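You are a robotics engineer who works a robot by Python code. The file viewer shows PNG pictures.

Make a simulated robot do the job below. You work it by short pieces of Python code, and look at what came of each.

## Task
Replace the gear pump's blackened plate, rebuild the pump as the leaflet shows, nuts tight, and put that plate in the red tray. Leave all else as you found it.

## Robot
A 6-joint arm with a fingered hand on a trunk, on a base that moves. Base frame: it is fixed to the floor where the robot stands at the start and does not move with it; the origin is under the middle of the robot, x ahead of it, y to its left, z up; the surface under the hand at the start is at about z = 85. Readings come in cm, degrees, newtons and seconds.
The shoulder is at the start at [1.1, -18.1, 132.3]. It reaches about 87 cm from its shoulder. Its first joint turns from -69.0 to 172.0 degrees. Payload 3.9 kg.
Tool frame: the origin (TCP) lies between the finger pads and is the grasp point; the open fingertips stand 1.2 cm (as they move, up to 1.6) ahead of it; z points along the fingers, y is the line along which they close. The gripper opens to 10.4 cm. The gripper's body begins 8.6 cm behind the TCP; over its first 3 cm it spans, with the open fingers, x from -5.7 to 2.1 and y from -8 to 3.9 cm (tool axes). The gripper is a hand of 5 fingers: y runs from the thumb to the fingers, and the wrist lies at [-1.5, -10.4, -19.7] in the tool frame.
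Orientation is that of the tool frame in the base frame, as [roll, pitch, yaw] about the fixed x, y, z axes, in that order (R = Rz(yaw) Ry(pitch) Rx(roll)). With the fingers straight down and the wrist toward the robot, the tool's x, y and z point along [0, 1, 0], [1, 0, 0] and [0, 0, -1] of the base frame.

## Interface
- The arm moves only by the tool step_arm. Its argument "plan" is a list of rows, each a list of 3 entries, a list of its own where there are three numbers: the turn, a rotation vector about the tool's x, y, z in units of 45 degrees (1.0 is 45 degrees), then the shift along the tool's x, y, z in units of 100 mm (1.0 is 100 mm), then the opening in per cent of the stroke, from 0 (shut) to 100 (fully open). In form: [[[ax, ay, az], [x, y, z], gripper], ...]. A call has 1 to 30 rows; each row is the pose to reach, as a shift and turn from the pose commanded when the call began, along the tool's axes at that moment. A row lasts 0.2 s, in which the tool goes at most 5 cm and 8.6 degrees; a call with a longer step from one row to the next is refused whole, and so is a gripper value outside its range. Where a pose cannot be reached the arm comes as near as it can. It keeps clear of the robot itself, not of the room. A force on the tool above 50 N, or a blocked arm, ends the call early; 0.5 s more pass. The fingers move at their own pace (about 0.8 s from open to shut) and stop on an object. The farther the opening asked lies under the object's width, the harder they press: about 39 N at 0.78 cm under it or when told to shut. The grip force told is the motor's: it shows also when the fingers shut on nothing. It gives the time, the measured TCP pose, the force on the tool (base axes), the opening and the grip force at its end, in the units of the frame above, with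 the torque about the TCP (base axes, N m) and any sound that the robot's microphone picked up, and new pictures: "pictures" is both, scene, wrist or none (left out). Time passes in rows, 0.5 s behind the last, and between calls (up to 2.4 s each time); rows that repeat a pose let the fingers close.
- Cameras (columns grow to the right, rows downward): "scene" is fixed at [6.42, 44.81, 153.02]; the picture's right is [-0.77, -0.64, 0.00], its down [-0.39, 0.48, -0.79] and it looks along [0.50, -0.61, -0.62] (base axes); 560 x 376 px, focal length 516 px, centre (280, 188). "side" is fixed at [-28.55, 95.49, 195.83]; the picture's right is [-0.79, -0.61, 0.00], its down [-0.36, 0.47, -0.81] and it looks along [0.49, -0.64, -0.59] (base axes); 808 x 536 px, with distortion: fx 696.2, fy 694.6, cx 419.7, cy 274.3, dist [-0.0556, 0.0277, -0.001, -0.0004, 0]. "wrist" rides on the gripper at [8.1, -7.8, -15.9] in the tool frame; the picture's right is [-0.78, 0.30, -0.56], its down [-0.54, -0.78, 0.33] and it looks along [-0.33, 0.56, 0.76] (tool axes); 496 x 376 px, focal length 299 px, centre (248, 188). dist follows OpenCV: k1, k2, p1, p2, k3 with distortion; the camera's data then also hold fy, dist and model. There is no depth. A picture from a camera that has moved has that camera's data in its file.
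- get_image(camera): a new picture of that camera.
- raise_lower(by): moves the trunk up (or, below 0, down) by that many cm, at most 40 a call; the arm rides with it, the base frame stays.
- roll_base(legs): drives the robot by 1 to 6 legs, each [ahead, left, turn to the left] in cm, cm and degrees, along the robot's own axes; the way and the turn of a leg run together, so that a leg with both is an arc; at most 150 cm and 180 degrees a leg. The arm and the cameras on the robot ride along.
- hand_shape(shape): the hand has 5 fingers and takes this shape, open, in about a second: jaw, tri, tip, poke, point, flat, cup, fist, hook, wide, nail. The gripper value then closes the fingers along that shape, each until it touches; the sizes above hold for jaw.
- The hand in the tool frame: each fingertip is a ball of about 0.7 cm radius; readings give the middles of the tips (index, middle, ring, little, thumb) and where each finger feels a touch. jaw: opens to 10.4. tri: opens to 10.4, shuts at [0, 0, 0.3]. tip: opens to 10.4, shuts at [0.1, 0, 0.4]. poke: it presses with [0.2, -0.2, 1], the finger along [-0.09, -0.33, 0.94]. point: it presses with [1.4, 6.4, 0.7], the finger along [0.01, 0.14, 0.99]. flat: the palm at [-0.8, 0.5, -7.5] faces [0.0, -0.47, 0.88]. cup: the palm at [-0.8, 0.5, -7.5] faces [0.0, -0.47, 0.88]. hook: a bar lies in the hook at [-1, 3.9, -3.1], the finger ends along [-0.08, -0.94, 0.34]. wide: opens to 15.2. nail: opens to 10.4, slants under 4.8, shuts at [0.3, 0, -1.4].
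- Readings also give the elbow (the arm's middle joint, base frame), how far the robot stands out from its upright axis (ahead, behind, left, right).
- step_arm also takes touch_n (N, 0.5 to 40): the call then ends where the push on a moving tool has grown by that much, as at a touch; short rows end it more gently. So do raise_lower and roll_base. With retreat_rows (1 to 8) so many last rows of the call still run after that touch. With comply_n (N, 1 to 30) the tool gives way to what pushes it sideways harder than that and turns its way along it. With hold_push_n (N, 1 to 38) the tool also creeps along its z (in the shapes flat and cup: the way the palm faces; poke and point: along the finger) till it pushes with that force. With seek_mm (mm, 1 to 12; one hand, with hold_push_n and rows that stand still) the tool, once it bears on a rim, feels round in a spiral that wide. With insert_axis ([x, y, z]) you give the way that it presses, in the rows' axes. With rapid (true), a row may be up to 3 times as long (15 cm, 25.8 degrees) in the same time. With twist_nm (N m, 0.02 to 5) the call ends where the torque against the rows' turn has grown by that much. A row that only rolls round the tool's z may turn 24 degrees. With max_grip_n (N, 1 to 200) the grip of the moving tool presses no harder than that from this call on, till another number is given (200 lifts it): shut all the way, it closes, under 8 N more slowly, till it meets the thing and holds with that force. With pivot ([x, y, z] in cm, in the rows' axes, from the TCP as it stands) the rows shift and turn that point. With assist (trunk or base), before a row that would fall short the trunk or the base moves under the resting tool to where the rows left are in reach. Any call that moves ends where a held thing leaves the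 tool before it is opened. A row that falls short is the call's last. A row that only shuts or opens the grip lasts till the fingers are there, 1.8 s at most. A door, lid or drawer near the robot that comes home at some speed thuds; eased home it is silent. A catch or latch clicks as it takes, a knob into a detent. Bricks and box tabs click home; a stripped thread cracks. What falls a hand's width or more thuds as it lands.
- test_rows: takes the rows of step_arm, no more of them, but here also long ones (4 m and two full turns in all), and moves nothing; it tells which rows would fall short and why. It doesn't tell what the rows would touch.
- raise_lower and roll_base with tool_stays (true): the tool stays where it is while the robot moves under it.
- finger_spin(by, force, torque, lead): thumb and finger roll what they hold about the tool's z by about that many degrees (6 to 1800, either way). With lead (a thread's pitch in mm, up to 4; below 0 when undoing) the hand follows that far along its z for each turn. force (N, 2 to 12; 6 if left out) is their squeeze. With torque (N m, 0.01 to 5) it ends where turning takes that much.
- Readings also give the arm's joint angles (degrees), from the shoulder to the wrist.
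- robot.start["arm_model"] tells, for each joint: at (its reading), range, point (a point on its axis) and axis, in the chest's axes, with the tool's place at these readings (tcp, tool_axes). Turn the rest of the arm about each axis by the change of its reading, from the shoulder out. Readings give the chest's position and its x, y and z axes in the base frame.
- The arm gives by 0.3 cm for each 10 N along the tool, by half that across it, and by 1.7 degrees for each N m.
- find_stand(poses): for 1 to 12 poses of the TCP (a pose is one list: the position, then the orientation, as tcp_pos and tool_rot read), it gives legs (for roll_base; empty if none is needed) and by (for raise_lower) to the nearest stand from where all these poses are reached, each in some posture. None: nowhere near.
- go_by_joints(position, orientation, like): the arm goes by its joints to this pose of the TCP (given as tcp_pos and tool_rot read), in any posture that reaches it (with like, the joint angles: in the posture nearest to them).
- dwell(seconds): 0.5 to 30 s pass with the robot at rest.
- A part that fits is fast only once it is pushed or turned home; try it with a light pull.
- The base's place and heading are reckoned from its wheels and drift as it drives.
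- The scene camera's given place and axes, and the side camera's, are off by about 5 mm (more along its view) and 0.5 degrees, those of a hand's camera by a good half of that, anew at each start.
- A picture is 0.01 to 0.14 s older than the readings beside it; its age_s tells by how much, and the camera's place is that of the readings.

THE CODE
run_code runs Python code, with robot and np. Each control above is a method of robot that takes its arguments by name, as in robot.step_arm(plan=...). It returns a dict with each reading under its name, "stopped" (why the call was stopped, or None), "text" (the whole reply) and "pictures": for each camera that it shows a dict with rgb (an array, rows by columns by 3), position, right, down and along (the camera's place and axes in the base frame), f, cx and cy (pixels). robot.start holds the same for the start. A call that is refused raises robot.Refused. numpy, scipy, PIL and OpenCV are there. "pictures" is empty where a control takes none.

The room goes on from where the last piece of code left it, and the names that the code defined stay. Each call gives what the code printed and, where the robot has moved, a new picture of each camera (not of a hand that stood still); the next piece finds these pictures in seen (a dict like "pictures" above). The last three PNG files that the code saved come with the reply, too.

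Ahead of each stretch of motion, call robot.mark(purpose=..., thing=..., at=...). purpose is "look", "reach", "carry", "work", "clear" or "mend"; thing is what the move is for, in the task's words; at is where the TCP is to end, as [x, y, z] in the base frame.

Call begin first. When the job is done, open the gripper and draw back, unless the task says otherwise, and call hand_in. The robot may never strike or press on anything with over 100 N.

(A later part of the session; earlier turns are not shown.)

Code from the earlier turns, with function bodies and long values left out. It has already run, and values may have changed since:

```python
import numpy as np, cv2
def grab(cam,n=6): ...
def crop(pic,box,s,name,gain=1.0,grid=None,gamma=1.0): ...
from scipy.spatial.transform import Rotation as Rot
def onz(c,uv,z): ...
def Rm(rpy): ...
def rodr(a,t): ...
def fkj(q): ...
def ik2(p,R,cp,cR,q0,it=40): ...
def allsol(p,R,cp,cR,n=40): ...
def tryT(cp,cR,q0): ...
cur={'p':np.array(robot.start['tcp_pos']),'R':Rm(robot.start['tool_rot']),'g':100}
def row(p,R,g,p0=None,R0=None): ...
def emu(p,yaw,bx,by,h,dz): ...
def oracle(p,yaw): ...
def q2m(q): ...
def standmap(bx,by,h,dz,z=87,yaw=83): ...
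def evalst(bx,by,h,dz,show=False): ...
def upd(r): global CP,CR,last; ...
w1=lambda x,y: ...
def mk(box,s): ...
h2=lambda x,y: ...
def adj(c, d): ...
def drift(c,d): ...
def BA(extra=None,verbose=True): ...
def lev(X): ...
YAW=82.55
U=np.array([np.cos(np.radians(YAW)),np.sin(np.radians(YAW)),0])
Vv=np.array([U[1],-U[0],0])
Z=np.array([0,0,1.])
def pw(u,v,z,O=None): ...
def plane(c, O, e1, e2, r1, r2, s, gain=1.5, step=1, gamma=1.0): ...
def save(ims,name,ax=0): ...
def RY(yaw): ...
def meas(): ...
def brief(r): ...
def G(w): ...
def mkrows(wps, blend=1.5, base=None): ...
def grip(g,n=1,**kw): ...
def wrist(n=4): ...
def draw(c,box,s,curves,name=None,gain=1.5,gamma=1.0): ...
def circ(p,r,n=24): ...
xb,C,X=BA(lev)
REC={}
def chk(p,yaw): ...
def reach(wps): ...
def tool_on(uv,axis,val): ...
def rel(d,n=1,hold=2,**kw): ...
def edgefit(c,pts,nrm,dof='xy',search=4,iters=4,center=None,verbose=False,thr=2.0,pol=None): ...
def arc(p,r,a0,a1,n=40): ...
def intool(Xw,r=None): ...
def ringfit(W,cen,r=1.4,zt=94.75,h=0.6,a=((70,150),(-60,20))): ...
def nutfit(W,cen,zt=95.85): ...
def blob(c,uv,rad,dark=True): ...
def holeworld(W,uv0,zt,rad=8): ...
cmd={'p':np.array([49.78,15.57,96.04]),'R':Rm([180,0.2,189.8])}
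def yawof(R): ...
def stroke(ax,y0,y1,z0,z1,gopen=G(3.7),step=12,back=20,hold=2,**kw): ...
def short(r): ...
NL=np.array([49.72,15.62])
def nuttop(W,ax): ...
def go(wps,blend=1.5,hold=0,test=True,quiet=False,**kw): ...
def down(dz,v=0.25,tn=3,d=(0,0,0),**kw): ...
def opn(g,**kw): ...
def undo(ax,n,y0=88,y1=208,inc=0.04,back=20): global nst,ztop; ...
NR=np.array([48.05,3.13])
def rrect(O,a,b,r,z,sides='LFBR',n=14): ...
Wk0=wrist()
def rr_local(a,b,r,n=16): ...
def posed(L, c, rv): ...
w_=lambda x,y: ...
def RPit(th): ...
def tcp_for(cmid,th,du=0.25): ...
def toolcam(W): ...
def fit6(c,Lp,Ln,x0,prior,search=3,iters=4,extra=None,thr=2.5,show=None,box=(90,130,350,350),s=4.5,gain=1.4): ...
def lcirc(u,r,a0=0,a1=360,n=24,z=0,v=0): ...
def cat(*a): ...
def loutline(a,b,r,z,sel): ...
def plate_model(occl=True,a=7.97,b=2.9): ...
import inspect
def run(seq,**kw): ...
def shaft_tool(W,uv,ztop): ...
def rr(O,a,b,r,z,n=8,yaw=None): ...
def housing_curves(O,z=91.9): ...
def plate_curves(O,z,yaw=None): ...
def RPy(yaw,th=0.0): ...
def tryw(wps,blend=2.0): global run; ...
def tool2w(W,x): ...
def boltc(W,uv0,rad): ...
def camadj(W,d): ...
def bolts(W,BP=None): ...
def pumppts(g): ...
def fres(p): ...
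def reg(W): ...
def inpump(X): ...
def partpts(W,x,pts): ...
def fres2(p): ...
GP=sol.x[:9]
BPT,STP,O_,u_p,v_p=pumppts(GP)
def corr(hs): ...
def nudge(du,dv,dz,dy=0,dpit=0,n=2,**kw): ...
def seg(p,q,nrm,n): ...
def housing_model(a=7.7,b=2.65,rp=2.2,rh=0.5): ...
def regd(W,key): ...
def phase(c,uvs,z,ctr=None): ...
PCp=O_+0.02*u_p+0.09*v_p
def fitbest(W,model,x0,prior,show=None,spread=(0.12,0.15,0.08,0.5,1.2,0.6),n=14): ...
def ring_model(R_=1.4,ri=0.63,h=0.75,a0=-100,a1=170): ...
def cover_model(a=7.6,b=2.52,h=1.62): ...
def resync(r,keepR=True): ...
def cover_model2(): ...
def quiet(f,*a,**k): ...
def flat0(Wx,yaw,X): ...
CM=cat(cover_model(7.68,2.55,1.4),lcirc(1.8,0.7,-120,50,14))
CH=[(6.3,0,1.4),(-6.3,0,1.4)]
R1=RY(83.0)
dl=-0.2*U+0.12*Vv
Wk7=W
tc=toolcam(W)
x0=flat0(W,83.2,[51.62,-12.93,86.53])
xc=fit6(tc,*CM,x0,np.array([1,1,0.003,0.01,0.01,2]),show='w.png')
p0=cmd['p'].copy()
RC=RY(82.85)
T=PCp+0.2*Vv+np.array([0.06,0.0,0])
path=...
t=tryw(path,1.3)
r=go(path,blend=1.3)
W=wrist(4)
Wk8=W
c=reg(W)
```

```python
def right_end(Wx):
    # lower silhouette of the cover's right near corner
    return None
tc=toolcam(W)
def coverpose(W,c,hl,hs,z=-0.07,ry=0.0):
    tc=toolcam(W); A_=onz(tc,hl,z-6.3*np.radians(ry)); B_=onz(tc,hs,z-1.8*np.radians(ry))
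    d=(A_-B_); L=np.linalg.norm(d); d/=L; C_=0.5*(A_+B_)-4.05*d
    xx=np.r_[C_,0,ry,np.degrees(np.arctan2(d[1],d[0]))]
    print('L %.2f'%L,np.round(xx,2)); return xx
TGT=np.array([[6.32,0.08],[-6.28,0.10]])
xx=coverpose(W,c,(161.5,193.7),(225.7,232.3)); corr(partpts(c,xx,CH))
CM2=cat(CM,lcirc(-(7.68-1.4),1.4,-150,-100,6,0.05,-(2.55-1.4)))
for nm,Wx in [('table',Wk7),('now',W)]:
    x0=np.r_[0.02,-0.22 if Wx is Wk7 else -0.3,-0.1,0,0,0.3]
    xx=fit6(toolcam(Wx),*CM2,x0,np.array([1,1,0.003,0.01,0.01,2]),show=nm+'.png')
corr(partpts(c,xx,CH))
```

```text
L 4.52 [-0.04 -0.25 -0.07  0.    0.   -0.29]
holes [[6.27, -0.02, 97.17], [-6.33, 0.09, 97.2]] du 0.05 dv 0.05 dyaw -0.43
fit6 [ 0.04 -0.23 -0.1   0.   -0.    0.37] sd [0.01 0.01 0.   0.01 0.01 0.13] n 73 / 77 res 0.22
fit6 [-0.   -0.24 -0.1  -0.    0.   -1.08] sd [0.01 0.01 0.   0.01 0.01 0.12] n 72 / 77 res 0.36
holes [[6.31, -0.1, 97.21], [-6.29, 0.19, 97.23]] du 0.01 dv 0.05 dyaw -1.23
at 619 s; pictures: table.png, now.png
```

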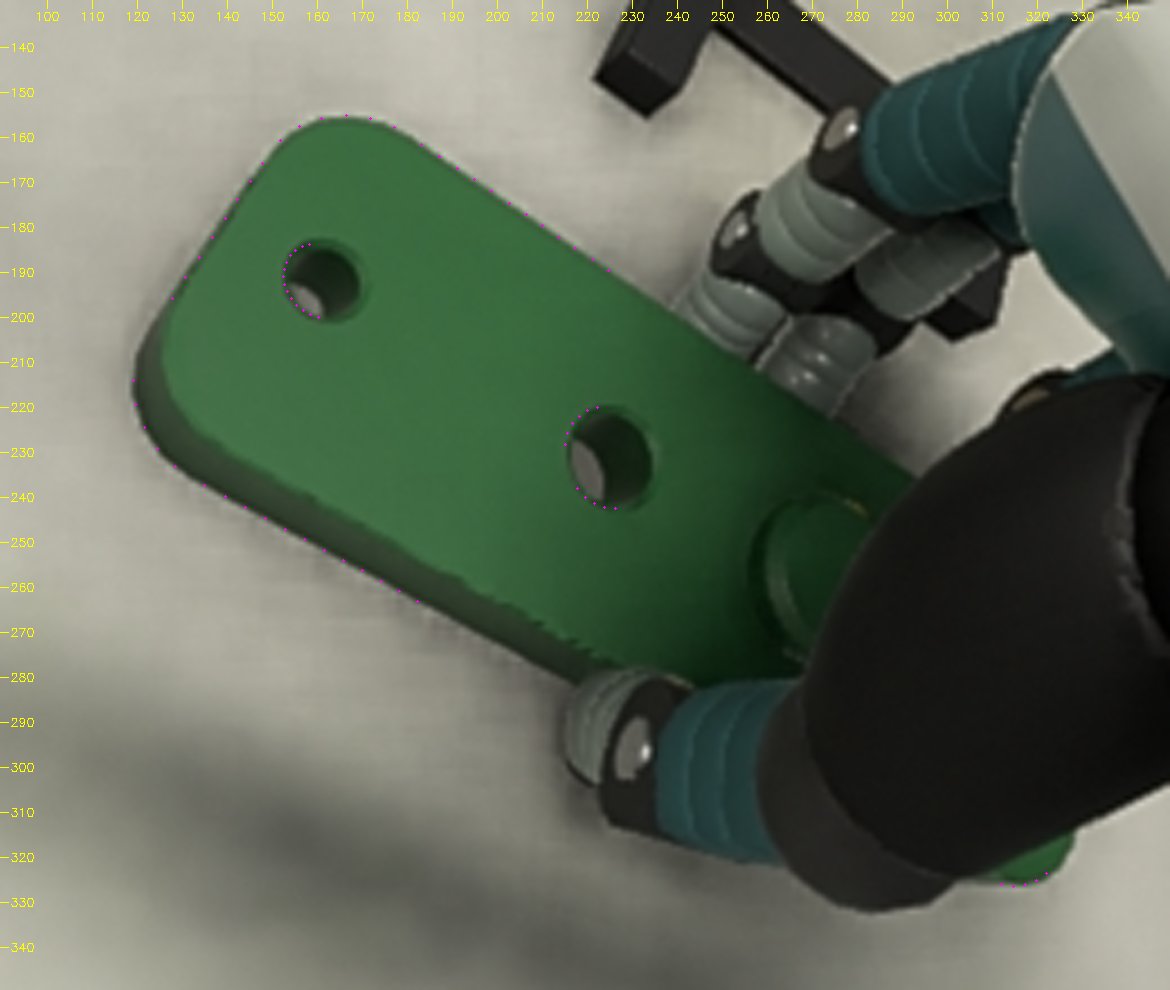

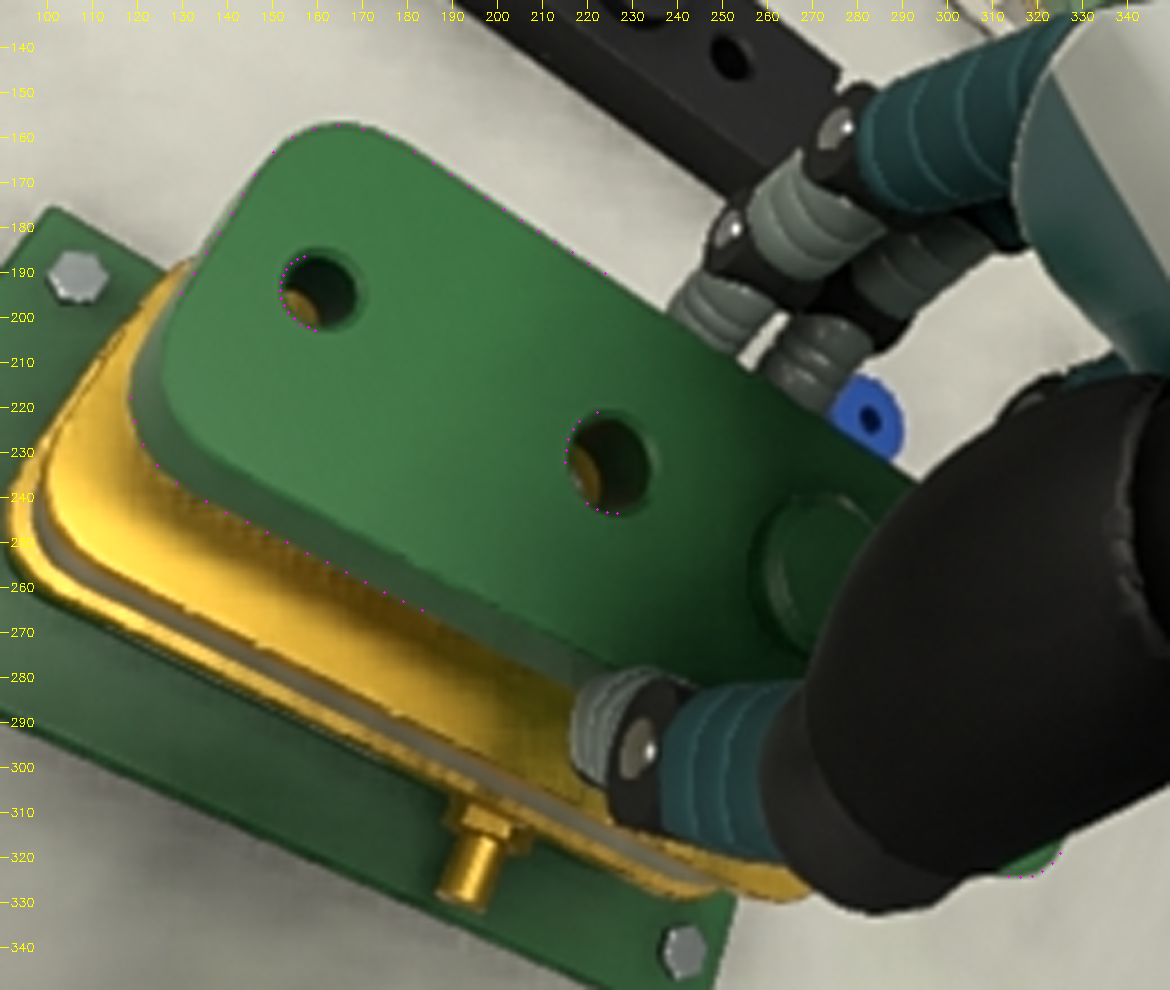

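```python
p0=cmd['p'].copy(); R0=cmd['R'].copy()
R1=Rot.from_euler('z',-0.95,degrees=True).as_matrix()@R0
dlat=-0.02*U+0.05*Vv
seq=[(p0+dlat-z*Z,R1,0) for z in [0.2,0.45,0.7,1.0,1.3,1.6,1.85]]
r=run(seq,touch_n=4); short(r)
W=wrist(4); Wk9=W; c=reg(W)
xx=fit6(toolcam(W),*CM2,xx,np.array([1,1,0.003,0.01,0.01,2]),show='w.png')
corr(partpts(c,xx,CH))
```

```text
t 620.6 None [49.08, 9.35, 96.59] [-179.6, 0.1, 81.9] F [-0.6, 0.2, -3.0] T [-0.04, -0.02, 0.03] w 3.91 19.7 {}
reg 3 [-0.08  0.13 -0.03  0.03  0.02  0.09]
fit6 [ 0.08 -0.25 -0.1  -0.    0.    0.52] sd [0.01 0.01 0.   0.01 0.01 0.1 ] n 76 / 77 res 0.43
holes [[6.45, 0.04, 95.25], [-6.15, -0.22, 95.27]] du -0.13 dv 0.18 dyaw 1.31
at 621 s; pictures: scene, wrist, side, w.png
```

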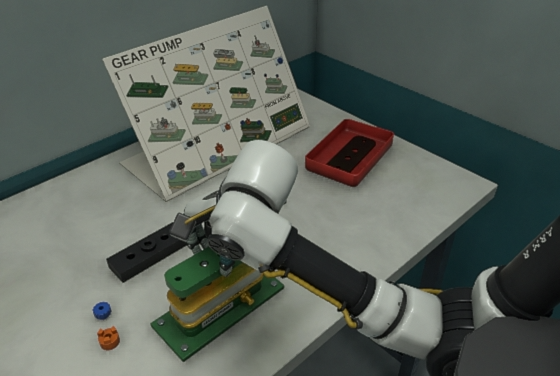

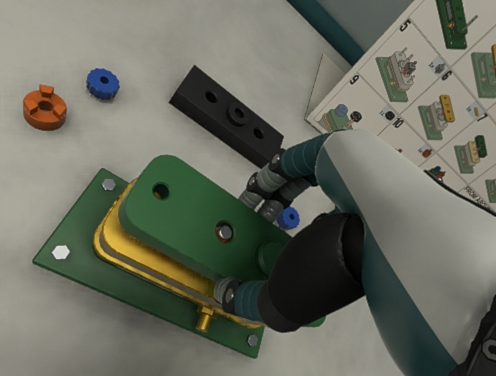

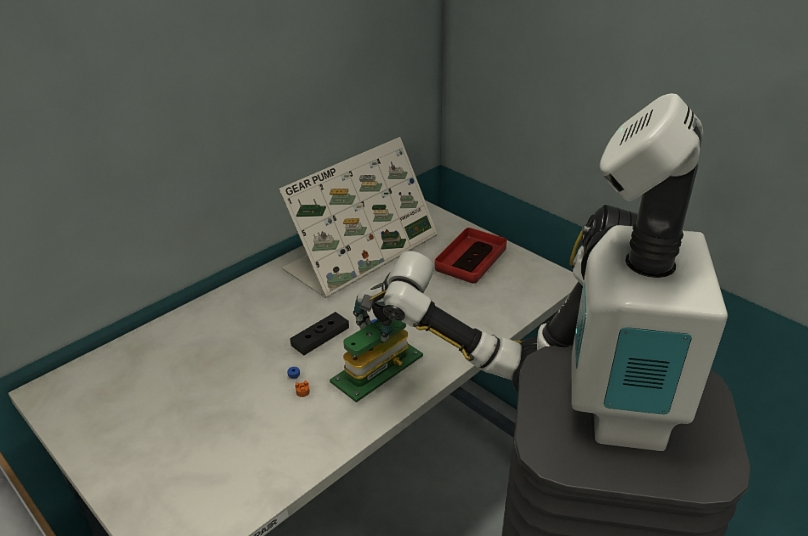

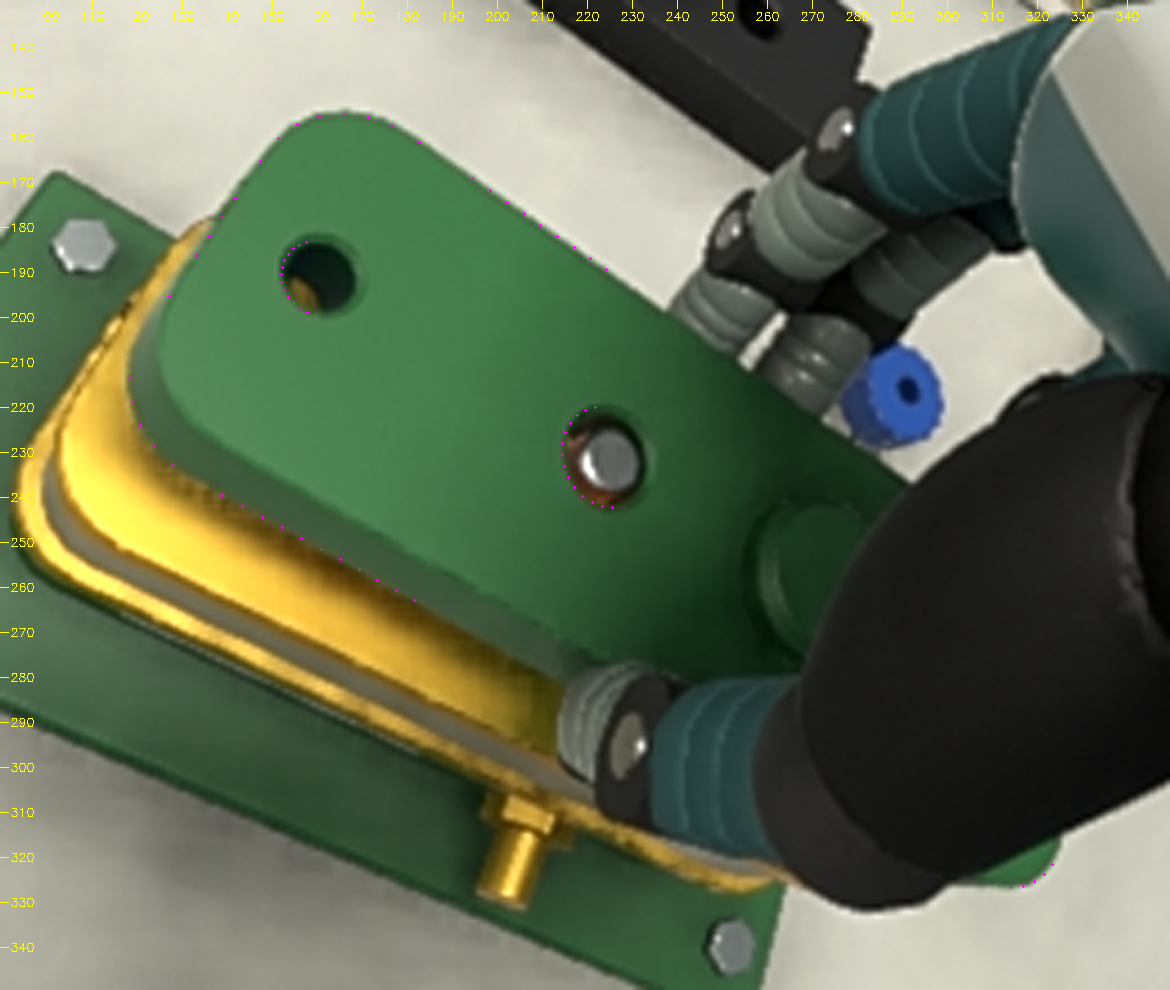

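```python
for nm,Wx,x0 in [('table',Wk7,[0.04,-0.23,-0.1,0,0,0.37]),('hover',Wk8,[0,-0.24,-0.1,0,0,-1.08]),('now',W,[0.08,-0.25,-0.1,0,0,0.52])]:
    for pr in [[1,1,0.003,0.01,5,3],[1,1,0.15,0.01,5,3]]:
        x_=fit6(toolcam(Wx),*CM2,np.array(x0,float),np.array(pr))
        if nm=='now': corr(partpts(c,x_,CH))
print(inpump(onz(c,(225.5,231.7),96.64)))
S=adj(grab('scene',4),xb[6:12])
b=crop(S,(160,235,270,335),9,'s.png',1.6,10)
```

```text
fit6 [ 0.04 -0.22 -0.1   0.   -0.65  0.48] sd [0.01 0.01 0.   0.01 0.3  0.15] n 74 / 77 res 0.25
fit6 [ 0.04 -0.22 -0.16  0.   -0.88  0.36] sd [0.01 0.01 0.02 0.01 0.21 0.12] n 75 / 77 res 0.22
fit6 [-0.02 -0.28 -0.1   0.    1.38 -1.34] sd [0.01 0.01 0.   0.01 0.35 0.13] n 72 / 77 res 0.3
fit6 [-0.01 -0.3  -0.16  0.    1.33 -1.5 ] sd [0.01 0.01 0.03 0.01 0.24 0.14] n 72 / 77 res 0.24
fit6 [ 0.07 -0.3  -0.1   0.    1.5   0.22] sd [0.01 0.01 0.   0.01 0.29 0.12] n 77 / 77 res 0.24
holes [[6.48, -0.03, 95.42], [-6.11, -0.24, 95.1]] du -0.17 dv 0.23 dyaw 1.02
fit6 [ 0.08 -0.31 -0.18  0.    1.15  0.11] sd [0.01 0.01 0.02 0.01 0.21 0.12] n 76 / 77 res 0.24
holes [[6.48, -0.06, 95.45], [-6.12, -0.24, 95.22]] du -0.16 dv 0.24 dyaw 0.90
[ 1.74  0.08 96.64]
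at 621 s; pictures: s.png
```

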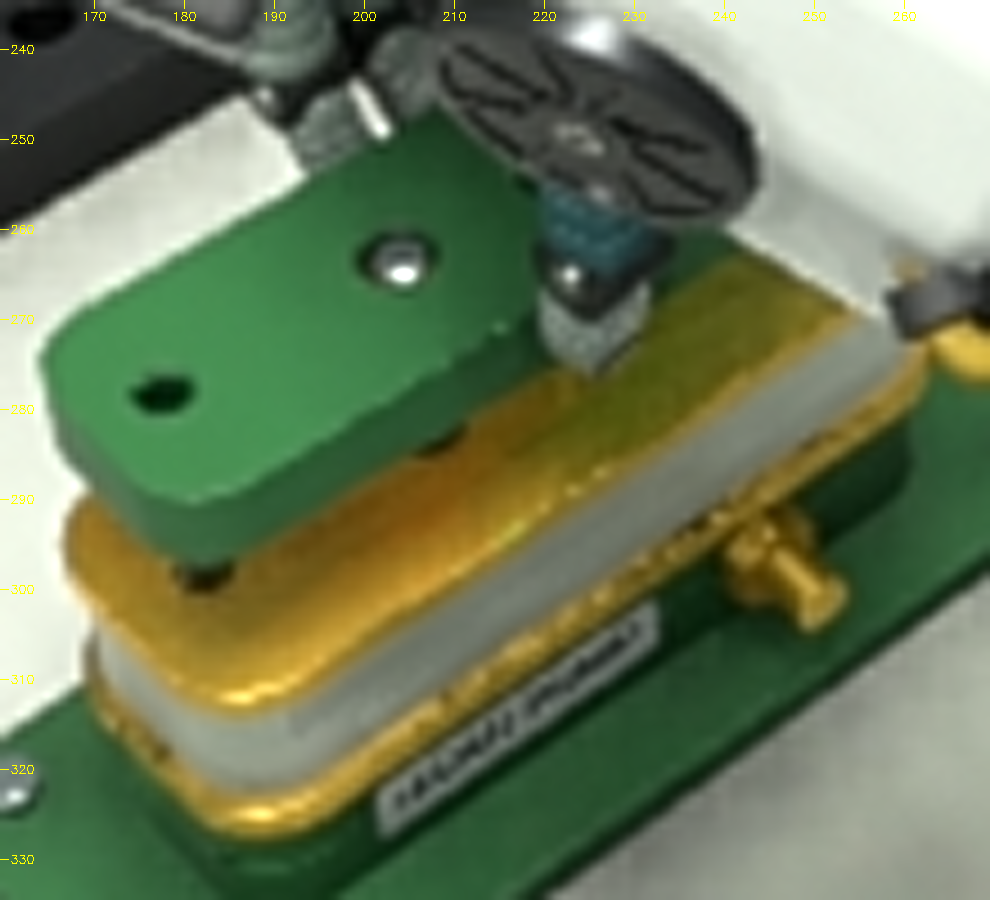

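```python
for z in [96.55,96.7,96.85]:
    print(z,np.round(inpump(onz(c,(224.4,231),z)),2),np.round(inpump(onz(c,(161.0,190.8),z+0.1)),2))
print(c['tcp'],c['rot'])
xx=coverpose(W,c,(161.0,190.8),(224.4,231),-0.1,1.3); corr(partpts(c,xx,CH))
a=draw(c,(140,170,250,255),10,[circ(O_+1.82*u_p+0.08*v_p+96.7*Z,0.75),circ(O_+6.32*u_p+0.08*v_p+96.8*Z,0.56),circ(O_+1.82*u_p+0.08*v_p+96.64*Z,0.4)],'w.png',1.8,0.8)
```

```text
96.55 [ 1.79  0.12 96.55] [ 6.38  0.21 96.65]
96.7 [ 1.86  0.05 96.7 ] [ 6.4   0.14 96.8 ]
96.85 [ 1.92 -0.02 96.85] [ 6.42  0.07 96.95]
[49.    9.48 96.56] [-179.58    0.08   81.99]
L 4.51 [ 0.09 -0.28 -0.1   0.    1.3   0.44]
holes [[6.5, 0.01, 95.39], [-6.09, -0.24, 95.12]] du -0.18 dv 0.21 dyaw 1.24
at 621 s; pictures: w.png
```

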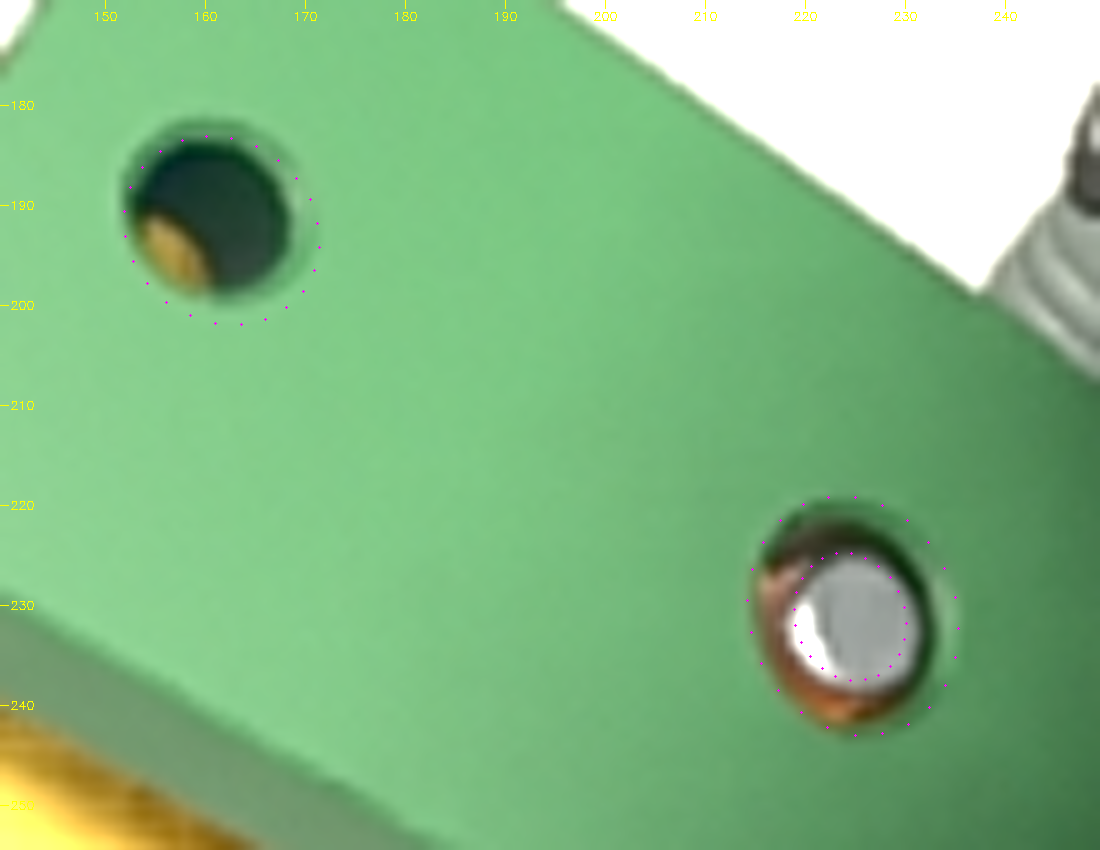

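```python
_reg_old=reg
def reg(W):
    c=_reg_old(W); tc=toolcam(W)
    Rc=np.array([c['right'],c['down'],c['along']]).T; Rct=np.array([tc['right'],tc['down'],tc['along']]).T
    Rt=Rc@Rct.T; c['tcp']=np.array(c['position'])-Rt@np.array(tc['position']); c['rot']=Rot.from_matrix(Rt).as_euler('xyz',degrees=True)
    return c
c=reg(W); print(c['tcp'],c['rot']); corr(partpts(c,xx,CH))
du,dv,dy=corr(partpts(c,np.array([0.07,-0.28,-0.1,0,1.3,0.25]),CH))
du=float(np.clip(du,-0.13,0)); dv=float(np.clip(dv,0,0.12)); dy=float(np.clip(dy,0.5,1.1))
p0=cmd['p'].copy(); R0=cmd['R'].copy()
R1=Rot.from_euler('z',dy,degrees=True).as_matrix()@R0@Rot.from_euler('y',-0.7,degrees=True).as_matrix()
dlat=du*U+dv*Vv
zs=[0.0,0.15,0.35,0.55,0.75,1.0,1.25,1.5,1.8,2.1,2.35,2.6,2.8,3.0,3.2]
r=run([(p0+dlat-z*Z,R1,0) for z in zs],touch_n=5.5); short(r); print(r['fingertips'])
W=wrist(4); Wk10=W; c=reg(W)
a=draw(c,(100,140,330,340),4.5,[rr(O_+0.08*v_p,7.68,2.55,1.4,93.9,yaw=GP[2]),circ(STP,0.3)],'w.png',1.5)
S=adj(grab('scene',4),xb[6:12])
b=crop(S,(160,235,270,335),9,'s.png',1.6,10)
```

```text
reg 3 [-0.08  0.13 -0.03  0.03  0.02  0.09]
[49.05  9.42 96.7 ] [-179.63    0.14   81.98]
holes [[6.44, 0.07, 95.53], [-6.15, -0.19, 95.27]] du -0.13 dv 0.15 dyaw 1.26
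holes [[6.42, 0.04, 95.53], [-6.18, -0.17, 95.27]] du -0.10 dv 0.15 dyaw 1.07
t 624.4 stopped in row 15: the force on the tool changed by as much as was asked; the commanded pose now lies on the row's line, as far along as the tool got [49.2, 9.26, 94.26] [-179.8, 0.9, 82.8] F [0.4, 1.6, 1.7] T [-0.03, -0.09, -0.07] w 3.52 19.7 {}
[[0.89, 2.49, 0.39], [-0.98, 2.48, 0.4], [-2.53, -0.39, -6.58], [-3.74, -0.57, -7.1], [0.29, -2.92, 0.31]]
reg 3 [ 0.06  0.04 -0.03  0.04 -0.03 -0.05]
at 624 s; pictures: scene, wrist, side, w.png, s.png
```

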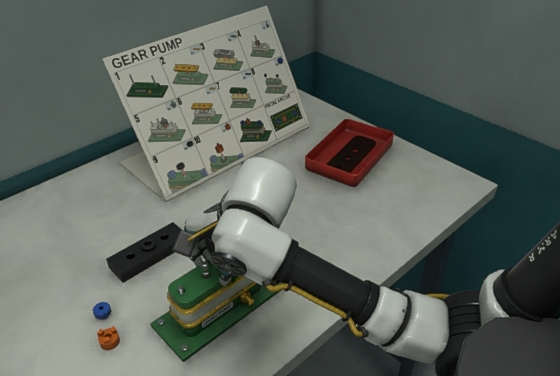

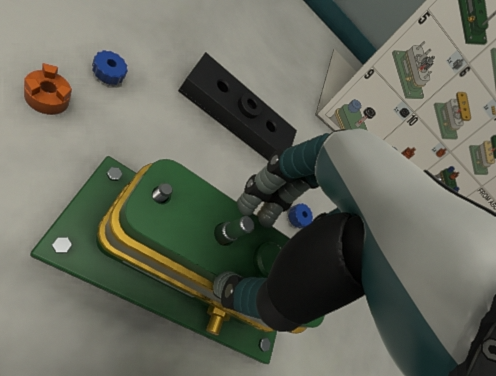

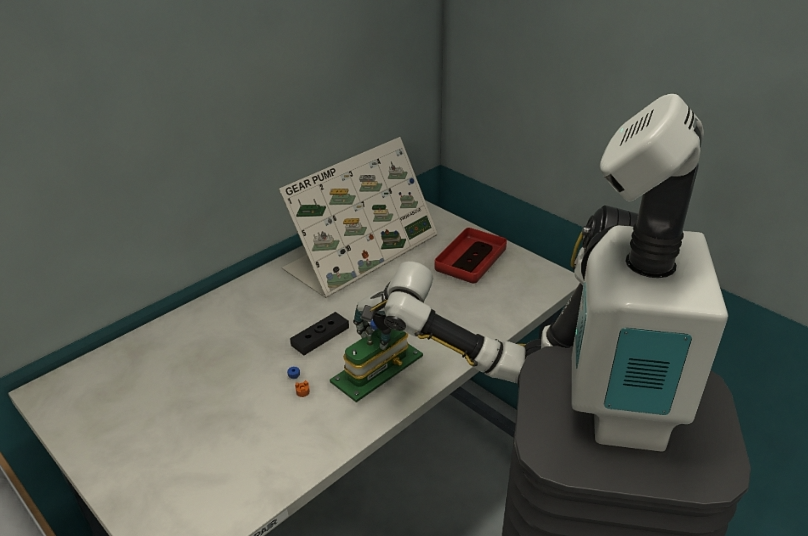

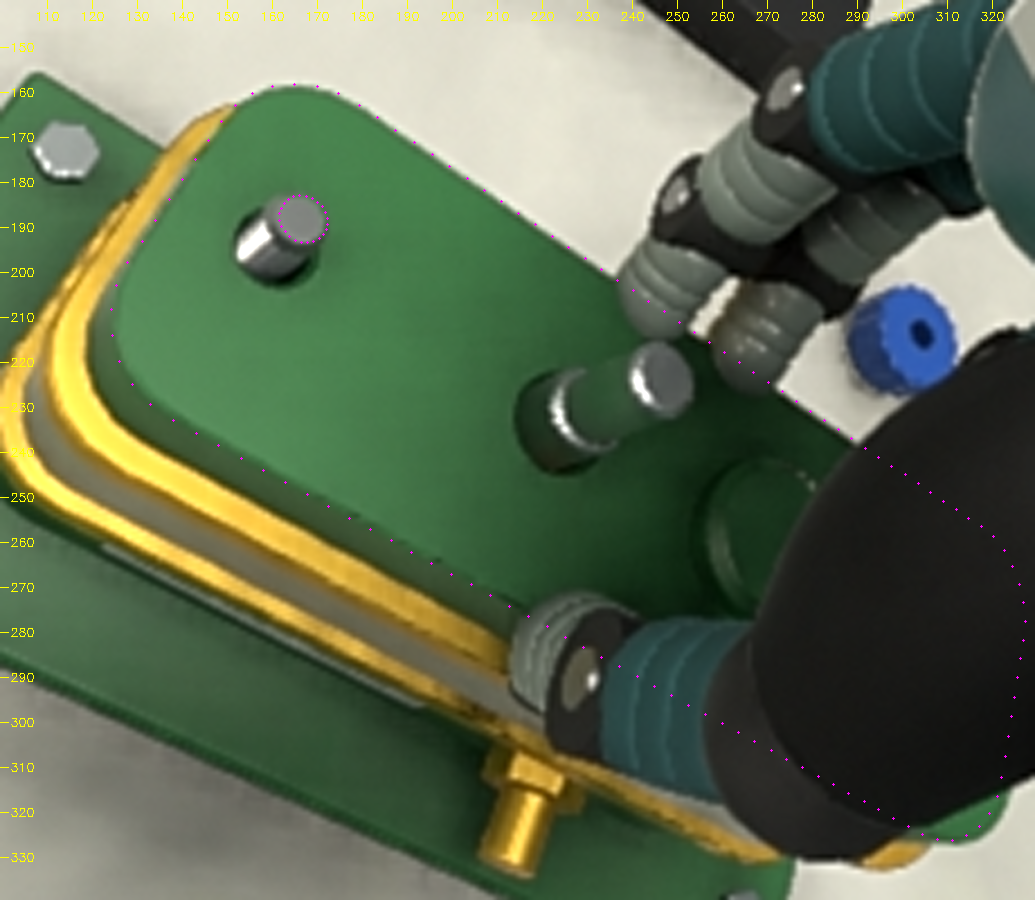

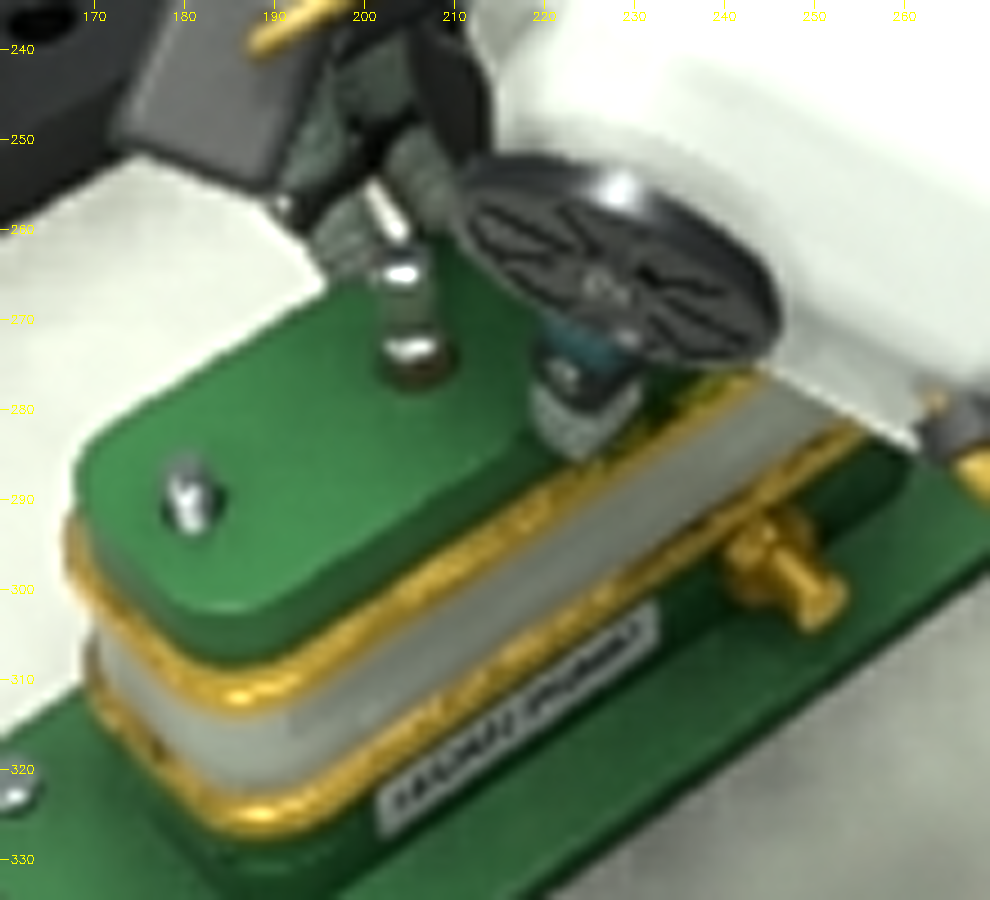

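```python
robot.mark(purpose='clear',thing='cover',at=list(PCp+98.3*Z))
r=run([(cmd['p'],cmd['R'],G(6.8))]); short(r)
W=wrist(4); Wk11=W; c=reg(W)
for nm,cc in [('now',c),('orig',reg(Wk0))]:
    xx=fit6(toolcam(cc),*CM2,flat0(cc,82.7,O_+0.06*u_p+0.08*v_p+93.9*Z),np.array([1,1,0.3,0.01,1.0,2]))
    print(nm,np.round(partpts(cc,xx,[(6.3,0,0),(-6.3,0,0)]),2).tolist())
print(REC['nutR_park'],REC['nutL_park'],REC['nutL_hand'],NL,NR)
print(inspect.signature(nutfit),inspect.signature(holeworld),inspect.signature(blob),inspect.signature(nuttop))
NRp=np.array([58.66,-1.56,0]); SRp=O_-6.28*u_p+0.09*v_p; SLp=O_+6.32*u_p+0.07*v_p; print(SRp,SLp)
p0=cmd['p'].copy()
print(tryw([(np.array([p0[0],p0[1],98.3]),None,None,1.8),(np.array([56,3,97.5]),RY(105),None,3.0),(NRp+92*Z,RY(130),None,3.0),(NRp+86.6*Z,RY(130),None,3.0)],1.3))
for yw in [150,170,185]:
    print(yw,reach([(np.array([p0[0],p0[1],98.3]),YAW),(np.array([56,3,97.5]),105),(NRp+92*Z,130),(NRp+86.6*Z,130),(NRp+95*Z,140),(np.array([54,1,98.5]),(140+yw)/2),(SRp+98.5*Z,yw),(SRp+96*Z,yw)]))
```

```text
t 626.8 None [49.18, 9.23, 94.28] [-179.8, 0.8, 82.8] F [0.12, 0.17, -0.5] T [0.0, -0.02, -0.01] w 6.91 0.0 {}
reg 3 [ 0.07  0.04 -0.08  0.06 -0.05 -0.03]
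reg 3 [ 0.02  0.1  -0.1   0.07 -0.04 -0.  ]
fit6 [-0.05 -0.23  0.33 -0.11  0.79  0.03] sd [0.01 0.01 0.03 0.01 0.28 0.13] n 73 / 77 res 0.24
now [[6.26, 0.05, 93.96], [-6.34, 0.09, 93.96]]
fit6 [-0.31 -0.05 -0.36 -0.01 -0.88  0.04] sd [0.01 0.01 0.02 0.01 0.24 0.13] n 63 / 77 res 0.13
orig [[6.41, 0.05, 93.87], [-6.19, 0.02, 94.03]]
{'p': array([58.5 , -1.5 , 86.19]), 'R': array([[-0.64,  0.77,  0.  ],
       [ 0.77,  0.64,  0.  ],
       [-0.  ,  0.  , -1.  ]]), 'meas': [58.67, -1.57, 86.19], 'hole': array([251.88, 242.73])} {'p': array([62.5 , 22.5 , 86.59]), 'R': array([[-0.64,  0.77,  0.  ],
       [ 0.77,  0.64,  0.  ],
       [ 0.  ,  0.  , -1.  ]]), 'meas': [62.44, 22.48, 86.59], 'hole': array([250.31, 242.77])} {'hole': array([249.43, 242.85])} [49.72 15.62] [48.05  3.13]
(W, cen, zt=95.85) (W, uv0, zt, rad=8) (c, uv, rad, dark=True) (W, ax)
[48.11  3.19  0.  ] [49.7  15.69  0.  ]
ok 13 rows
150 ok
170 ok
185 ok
at 627 s; pictures: scene, wrist, side
```

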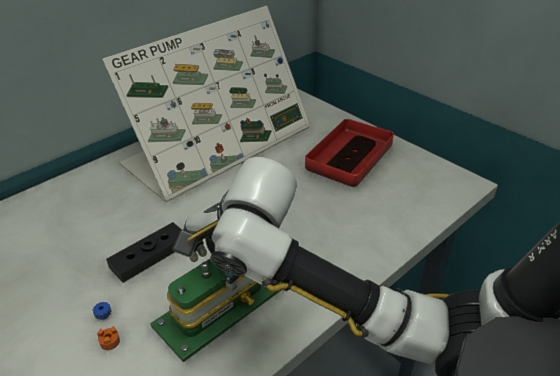

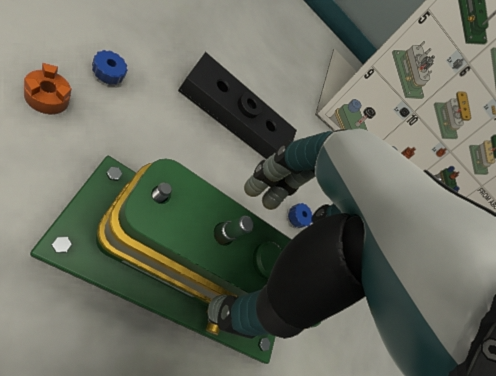

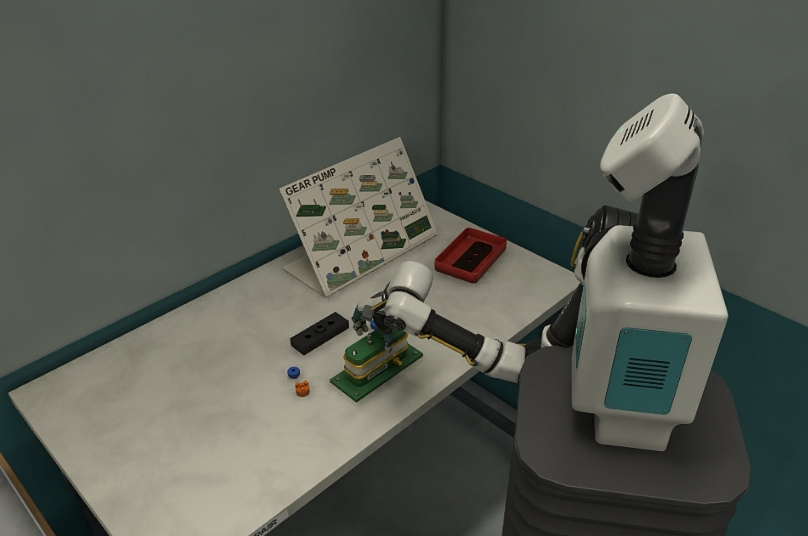

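```python
robot.mark(purpose='reach',thing='blue nut',at=list(NRp+86.6*Z))
r=go([(np.array([p0[0],p0[1],98.3]),None,None,1.8),(np.array([56,3,97.5]),RY(105),None,3.0),(NRp+91.5*Z,RY(130),None,3.0)],blend=1.3)
r=robot.hand_shape(shape='tip'); upd(r); cur['g']=100
r=go([(NRp+88.5*Z,RY(130),G(3.9),0.8)])
W=wrist(4); Wn3=W; print(r['fingertips'])
a=crop(W,(170,190,310,320),7,'w.png',1.6,10)
```

```text
t 629.3 None [58.51, -1.53, 91.06] [-179.6, -0.1, 130.0] F [0.7, 1.0, 0.3] T [-0.02, -0.03, 0.01] w 6.91 0.1 {}
   meas-cmd [-0.15  0.03 -0.44] touch None
t 632.5 None [58.28, -1.62, 88.15] [-179.7, 0.0, 129.9] F [0.1, 0.4, 0.3] T [0.03, 0.01, 0.04] w 3.88 0.0 {}
   meas-cmd [-0.38 -0.06 -0.35] touch None
[[0.01, 2.44, 0.45], [-0.94, -0.37, -4.8], [-2.47, -0.72, -5.59], [-3.59, -0.71, -6.15], [0.02, -2.55, 0.32]]
at 633 s; pictures: scene, wrist, side, w.png
```

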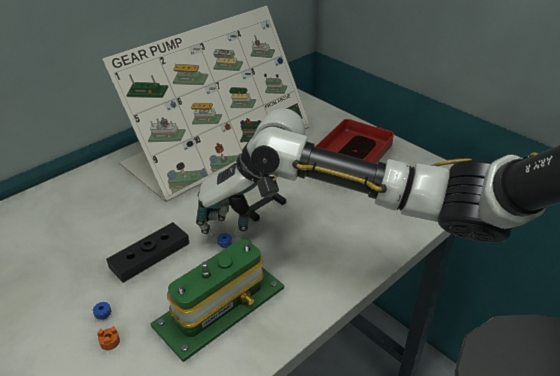

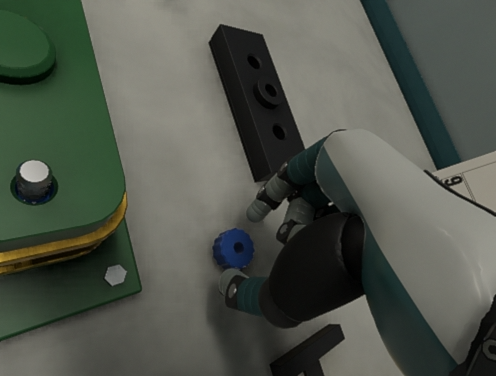

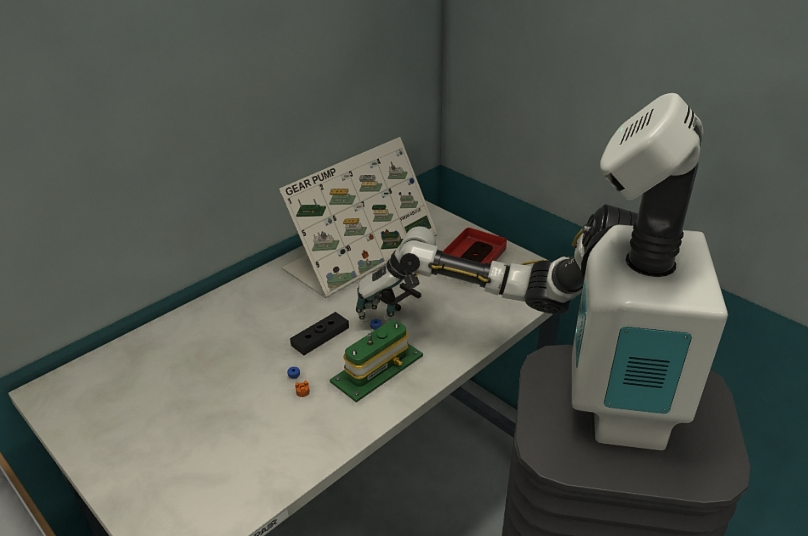

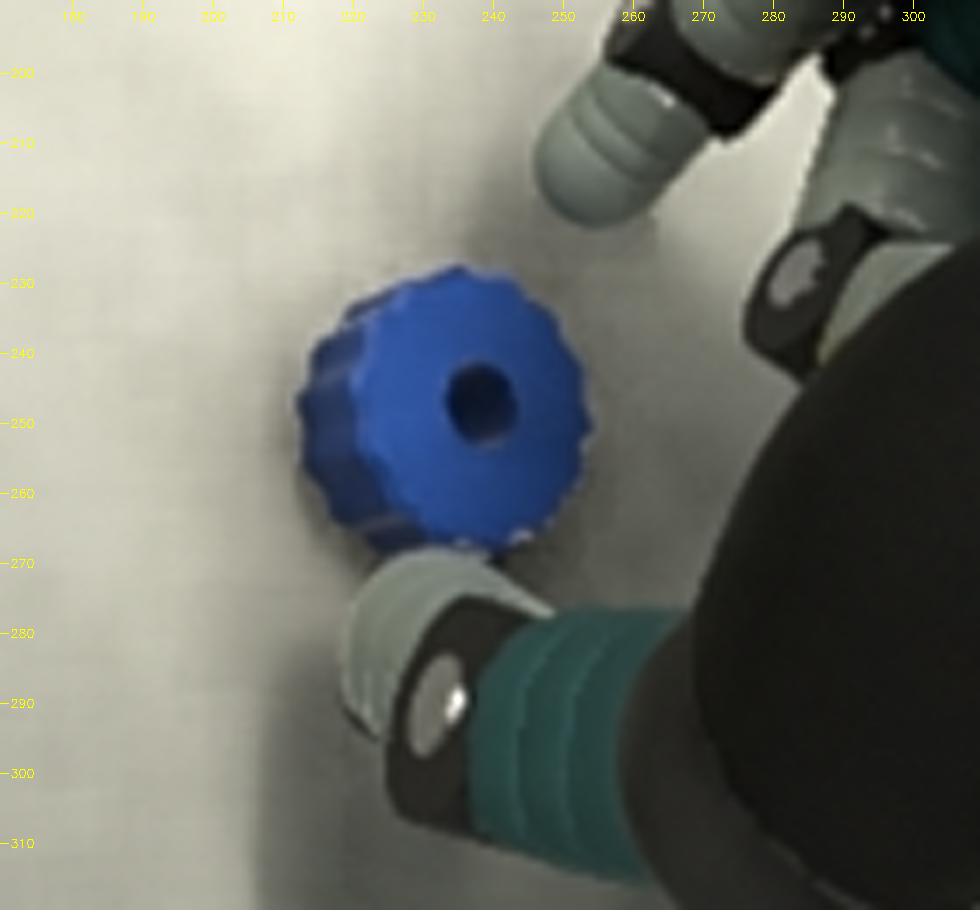

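```python
def nut_model(R_=1.38,h=1.6,a0=-10,a1=200,ri=0.37):
    return cat(lcirc(0,R_,20,a1,24,0.03),lcirc(0,R_,-70,10,12,h-0.03),lcirc(0,ri,0,345,24,0.02))
tc=toolcam(W)
for z in [1.1,1.3,1.5,1.7]:
    X=onz(tc,(238.3,247.2),z); rr_=[np.linalg.norm(onz(tc,uv,z)-X) for uv in [(235.5,227.5),(254,250),(244.5,266.3),(220,241),(243,229.3),(249,234.5)]]
    print(z,np.round(X,2),np.round(rr_,2), 'bottom',[round(np.linalg.norm((onz(tc,(212,248.3),z+h)-X)[:2]),2) for h in [1.2,1.4,1.6,1.8]])
for z in [-0.2,-0.4,-0.6]: print('inhand',z,np.round(onz(tc,(251.9,242.7),z),2),np.round(onz(tc,(249.5,242.8),z),2))
```

```text
1.1 [ 0.02 -0.14  1.1 ] [1.34 1.28 1.3  1.42 1.34 1.32] bottom [np.float64(1.34), np.float64(1.24), np.float64(1.14), np.float64(1.04)]
1.3 [-0.08 -0.04  1.3 ] [1.36 1.29 1.32 1.44 1.35 1.33] bottom [np.float64(1.36), np.float64(1.26), np.float64(1.16), np.float64(1.07)]
1.5 [-0.18  0.05  1.5 ] [1.37 1.31 1.34 1.45 1.37 1.35] bottom [np.float64(1.39), np.float64(1.29), np.float64(1.19), np.float64(1.09)]
1.7 [-0.28  0.14  1.7 ] [1.39 1.32 1.35 1.47 1.38 1.36] bottom [np.float64(1.41), np.float64(1.31), np.float64(1.21), np.float64(1.11)]
inhand -0.2 [-0.15  0.01 -0.2 ] [ 0.01 -0.08 -0.2 ]
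inhand -0.4 [-0.04 -0.09 -0.4 ] [ 0.12 -0.19 -0.4 ]
inhand -0.6 [ 0.07 -0.2  -0.6 ] [ 0.23 -0.29 -0.6 ]
at 633 s; pictures: none, as the robot has not moved
```

```python
d=cmd['R']@np.array([-0.15,0.05,0])
r=down(1.7,0.45,3,d=d)
W=wrist(4); Wn4=W
a=crop(W,(190,190,310,310),7,'w.png',1.6,10)
hb=blob(W,(250,242),8); print(hb)
```

```text
t 633.8 None [58.52, -1.66, 86.51] [-179.7, 0.0, 129.9] F [0.0, -0.7, 0.5] T [-0.01, -0.01, 0.03] w 3.88 0.1 {}
   touch None
[249.83 242.09]
at 634 s; pictures: scene, wrist, side, w.png
```

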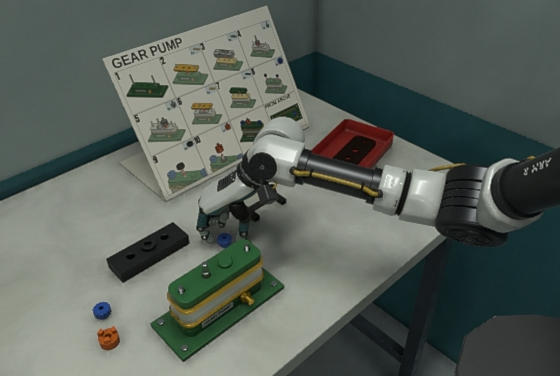

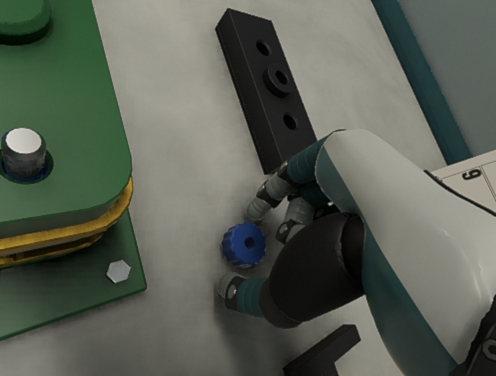

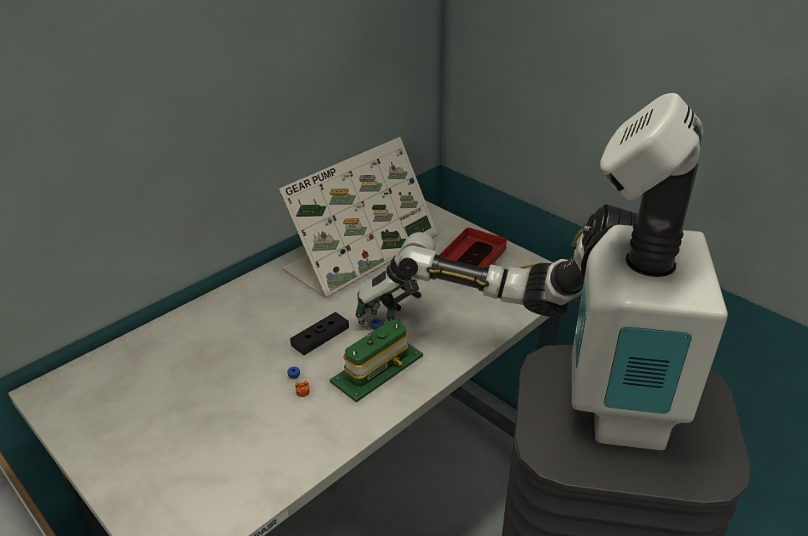

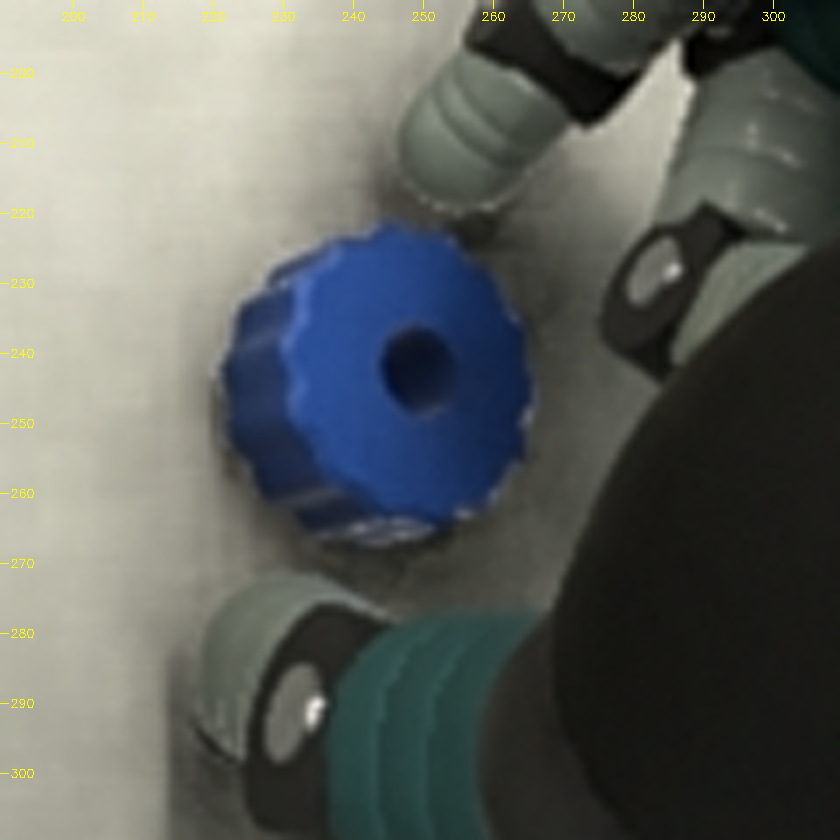

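```python
r=run([(cmd['p'],cmd['R'],0)]*3,max_grip_n=8); short(r); print(r['fingertips'],r.get('touch'))
W=wrist(3); print(blob(W,(250,242),8))
robot.mark(purpose='carry',thing='blue nut',at=list(SRp+96.0*Z))
p0=cmd['p'].copy(); cmd['p']=np.array(r['tcp_pos'])+np.array([0.1,0,0.1]); p0=cmd['p'].copy()
path=[(p0+1.0*Z,None,None,0.6),(p0+7*Z,RY(140),None,2.2),(np.array([54.5,1,99.0]),RY(160),None,2.5),(SRp+100.0*Z,RY(182),None,2.0),(SRp+99.3*Z,RY(182),None,0.4)]
t=tryw(path,1.3); print(t); assert t.startswith('ok')
r=go(path,blend=1.3); print(r['fingertips'],r['joint angles'])
W=wrist(4); Wn5=W; print(blob(W,(250,242),8))
a=draw(W,(170,190,310,320),7,[circ(SRp+95.05*Z,0.3),circ(SRp+93.9*Z,0.55)],'w.png',1.6)
```

```text
t 635.8 None [58.52, -1.67, 86.48] [-179.7, 0.0, 129.9] F [0.09, -0.06, -0.01] T [0.01, 0.04, 0.02] w 2.34 7.6 {}
[[-0.02, 1.84, 0.43], [-0.82, -0.38, -5.58], [-2.55, -0.65, -6.46], [-3.61, -0.71, -6.84], [-0.02, -1.88, 0.25]] [[0.01, 1.22, 0.34], None, None, None, [0.0, -1.31, 0.26]]
[250.82 241.77]
ok 14 rows
t 639.0 None [48.05, 3.26, 99.3] [-179.8, -0.6, -178.0] F [0.5, 0.0, -0.6] T [0.0, 0.0, -0.02] w 2.34 7.7 {}
   meas-cmd [-0.06  0.07  0.  ] touch [[-0.04, 1.32, 0.42], None, None, None, [-0.16, -1.29, 0.36]]
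[[-0.02, 1.84, 0.43], [-0.78, -0.22, -5.86], [-2.62, -0.35, -6.51], [-3.64, -0.51, -7.12], [-0.13, -1.78, 0.28]] [14.1, 47.7, 0.0, 104.9, 80.2, -89.7, -46.3]
[251.31 241.93]
at 639 s; pictures: scene, wrist, side, w.png
```

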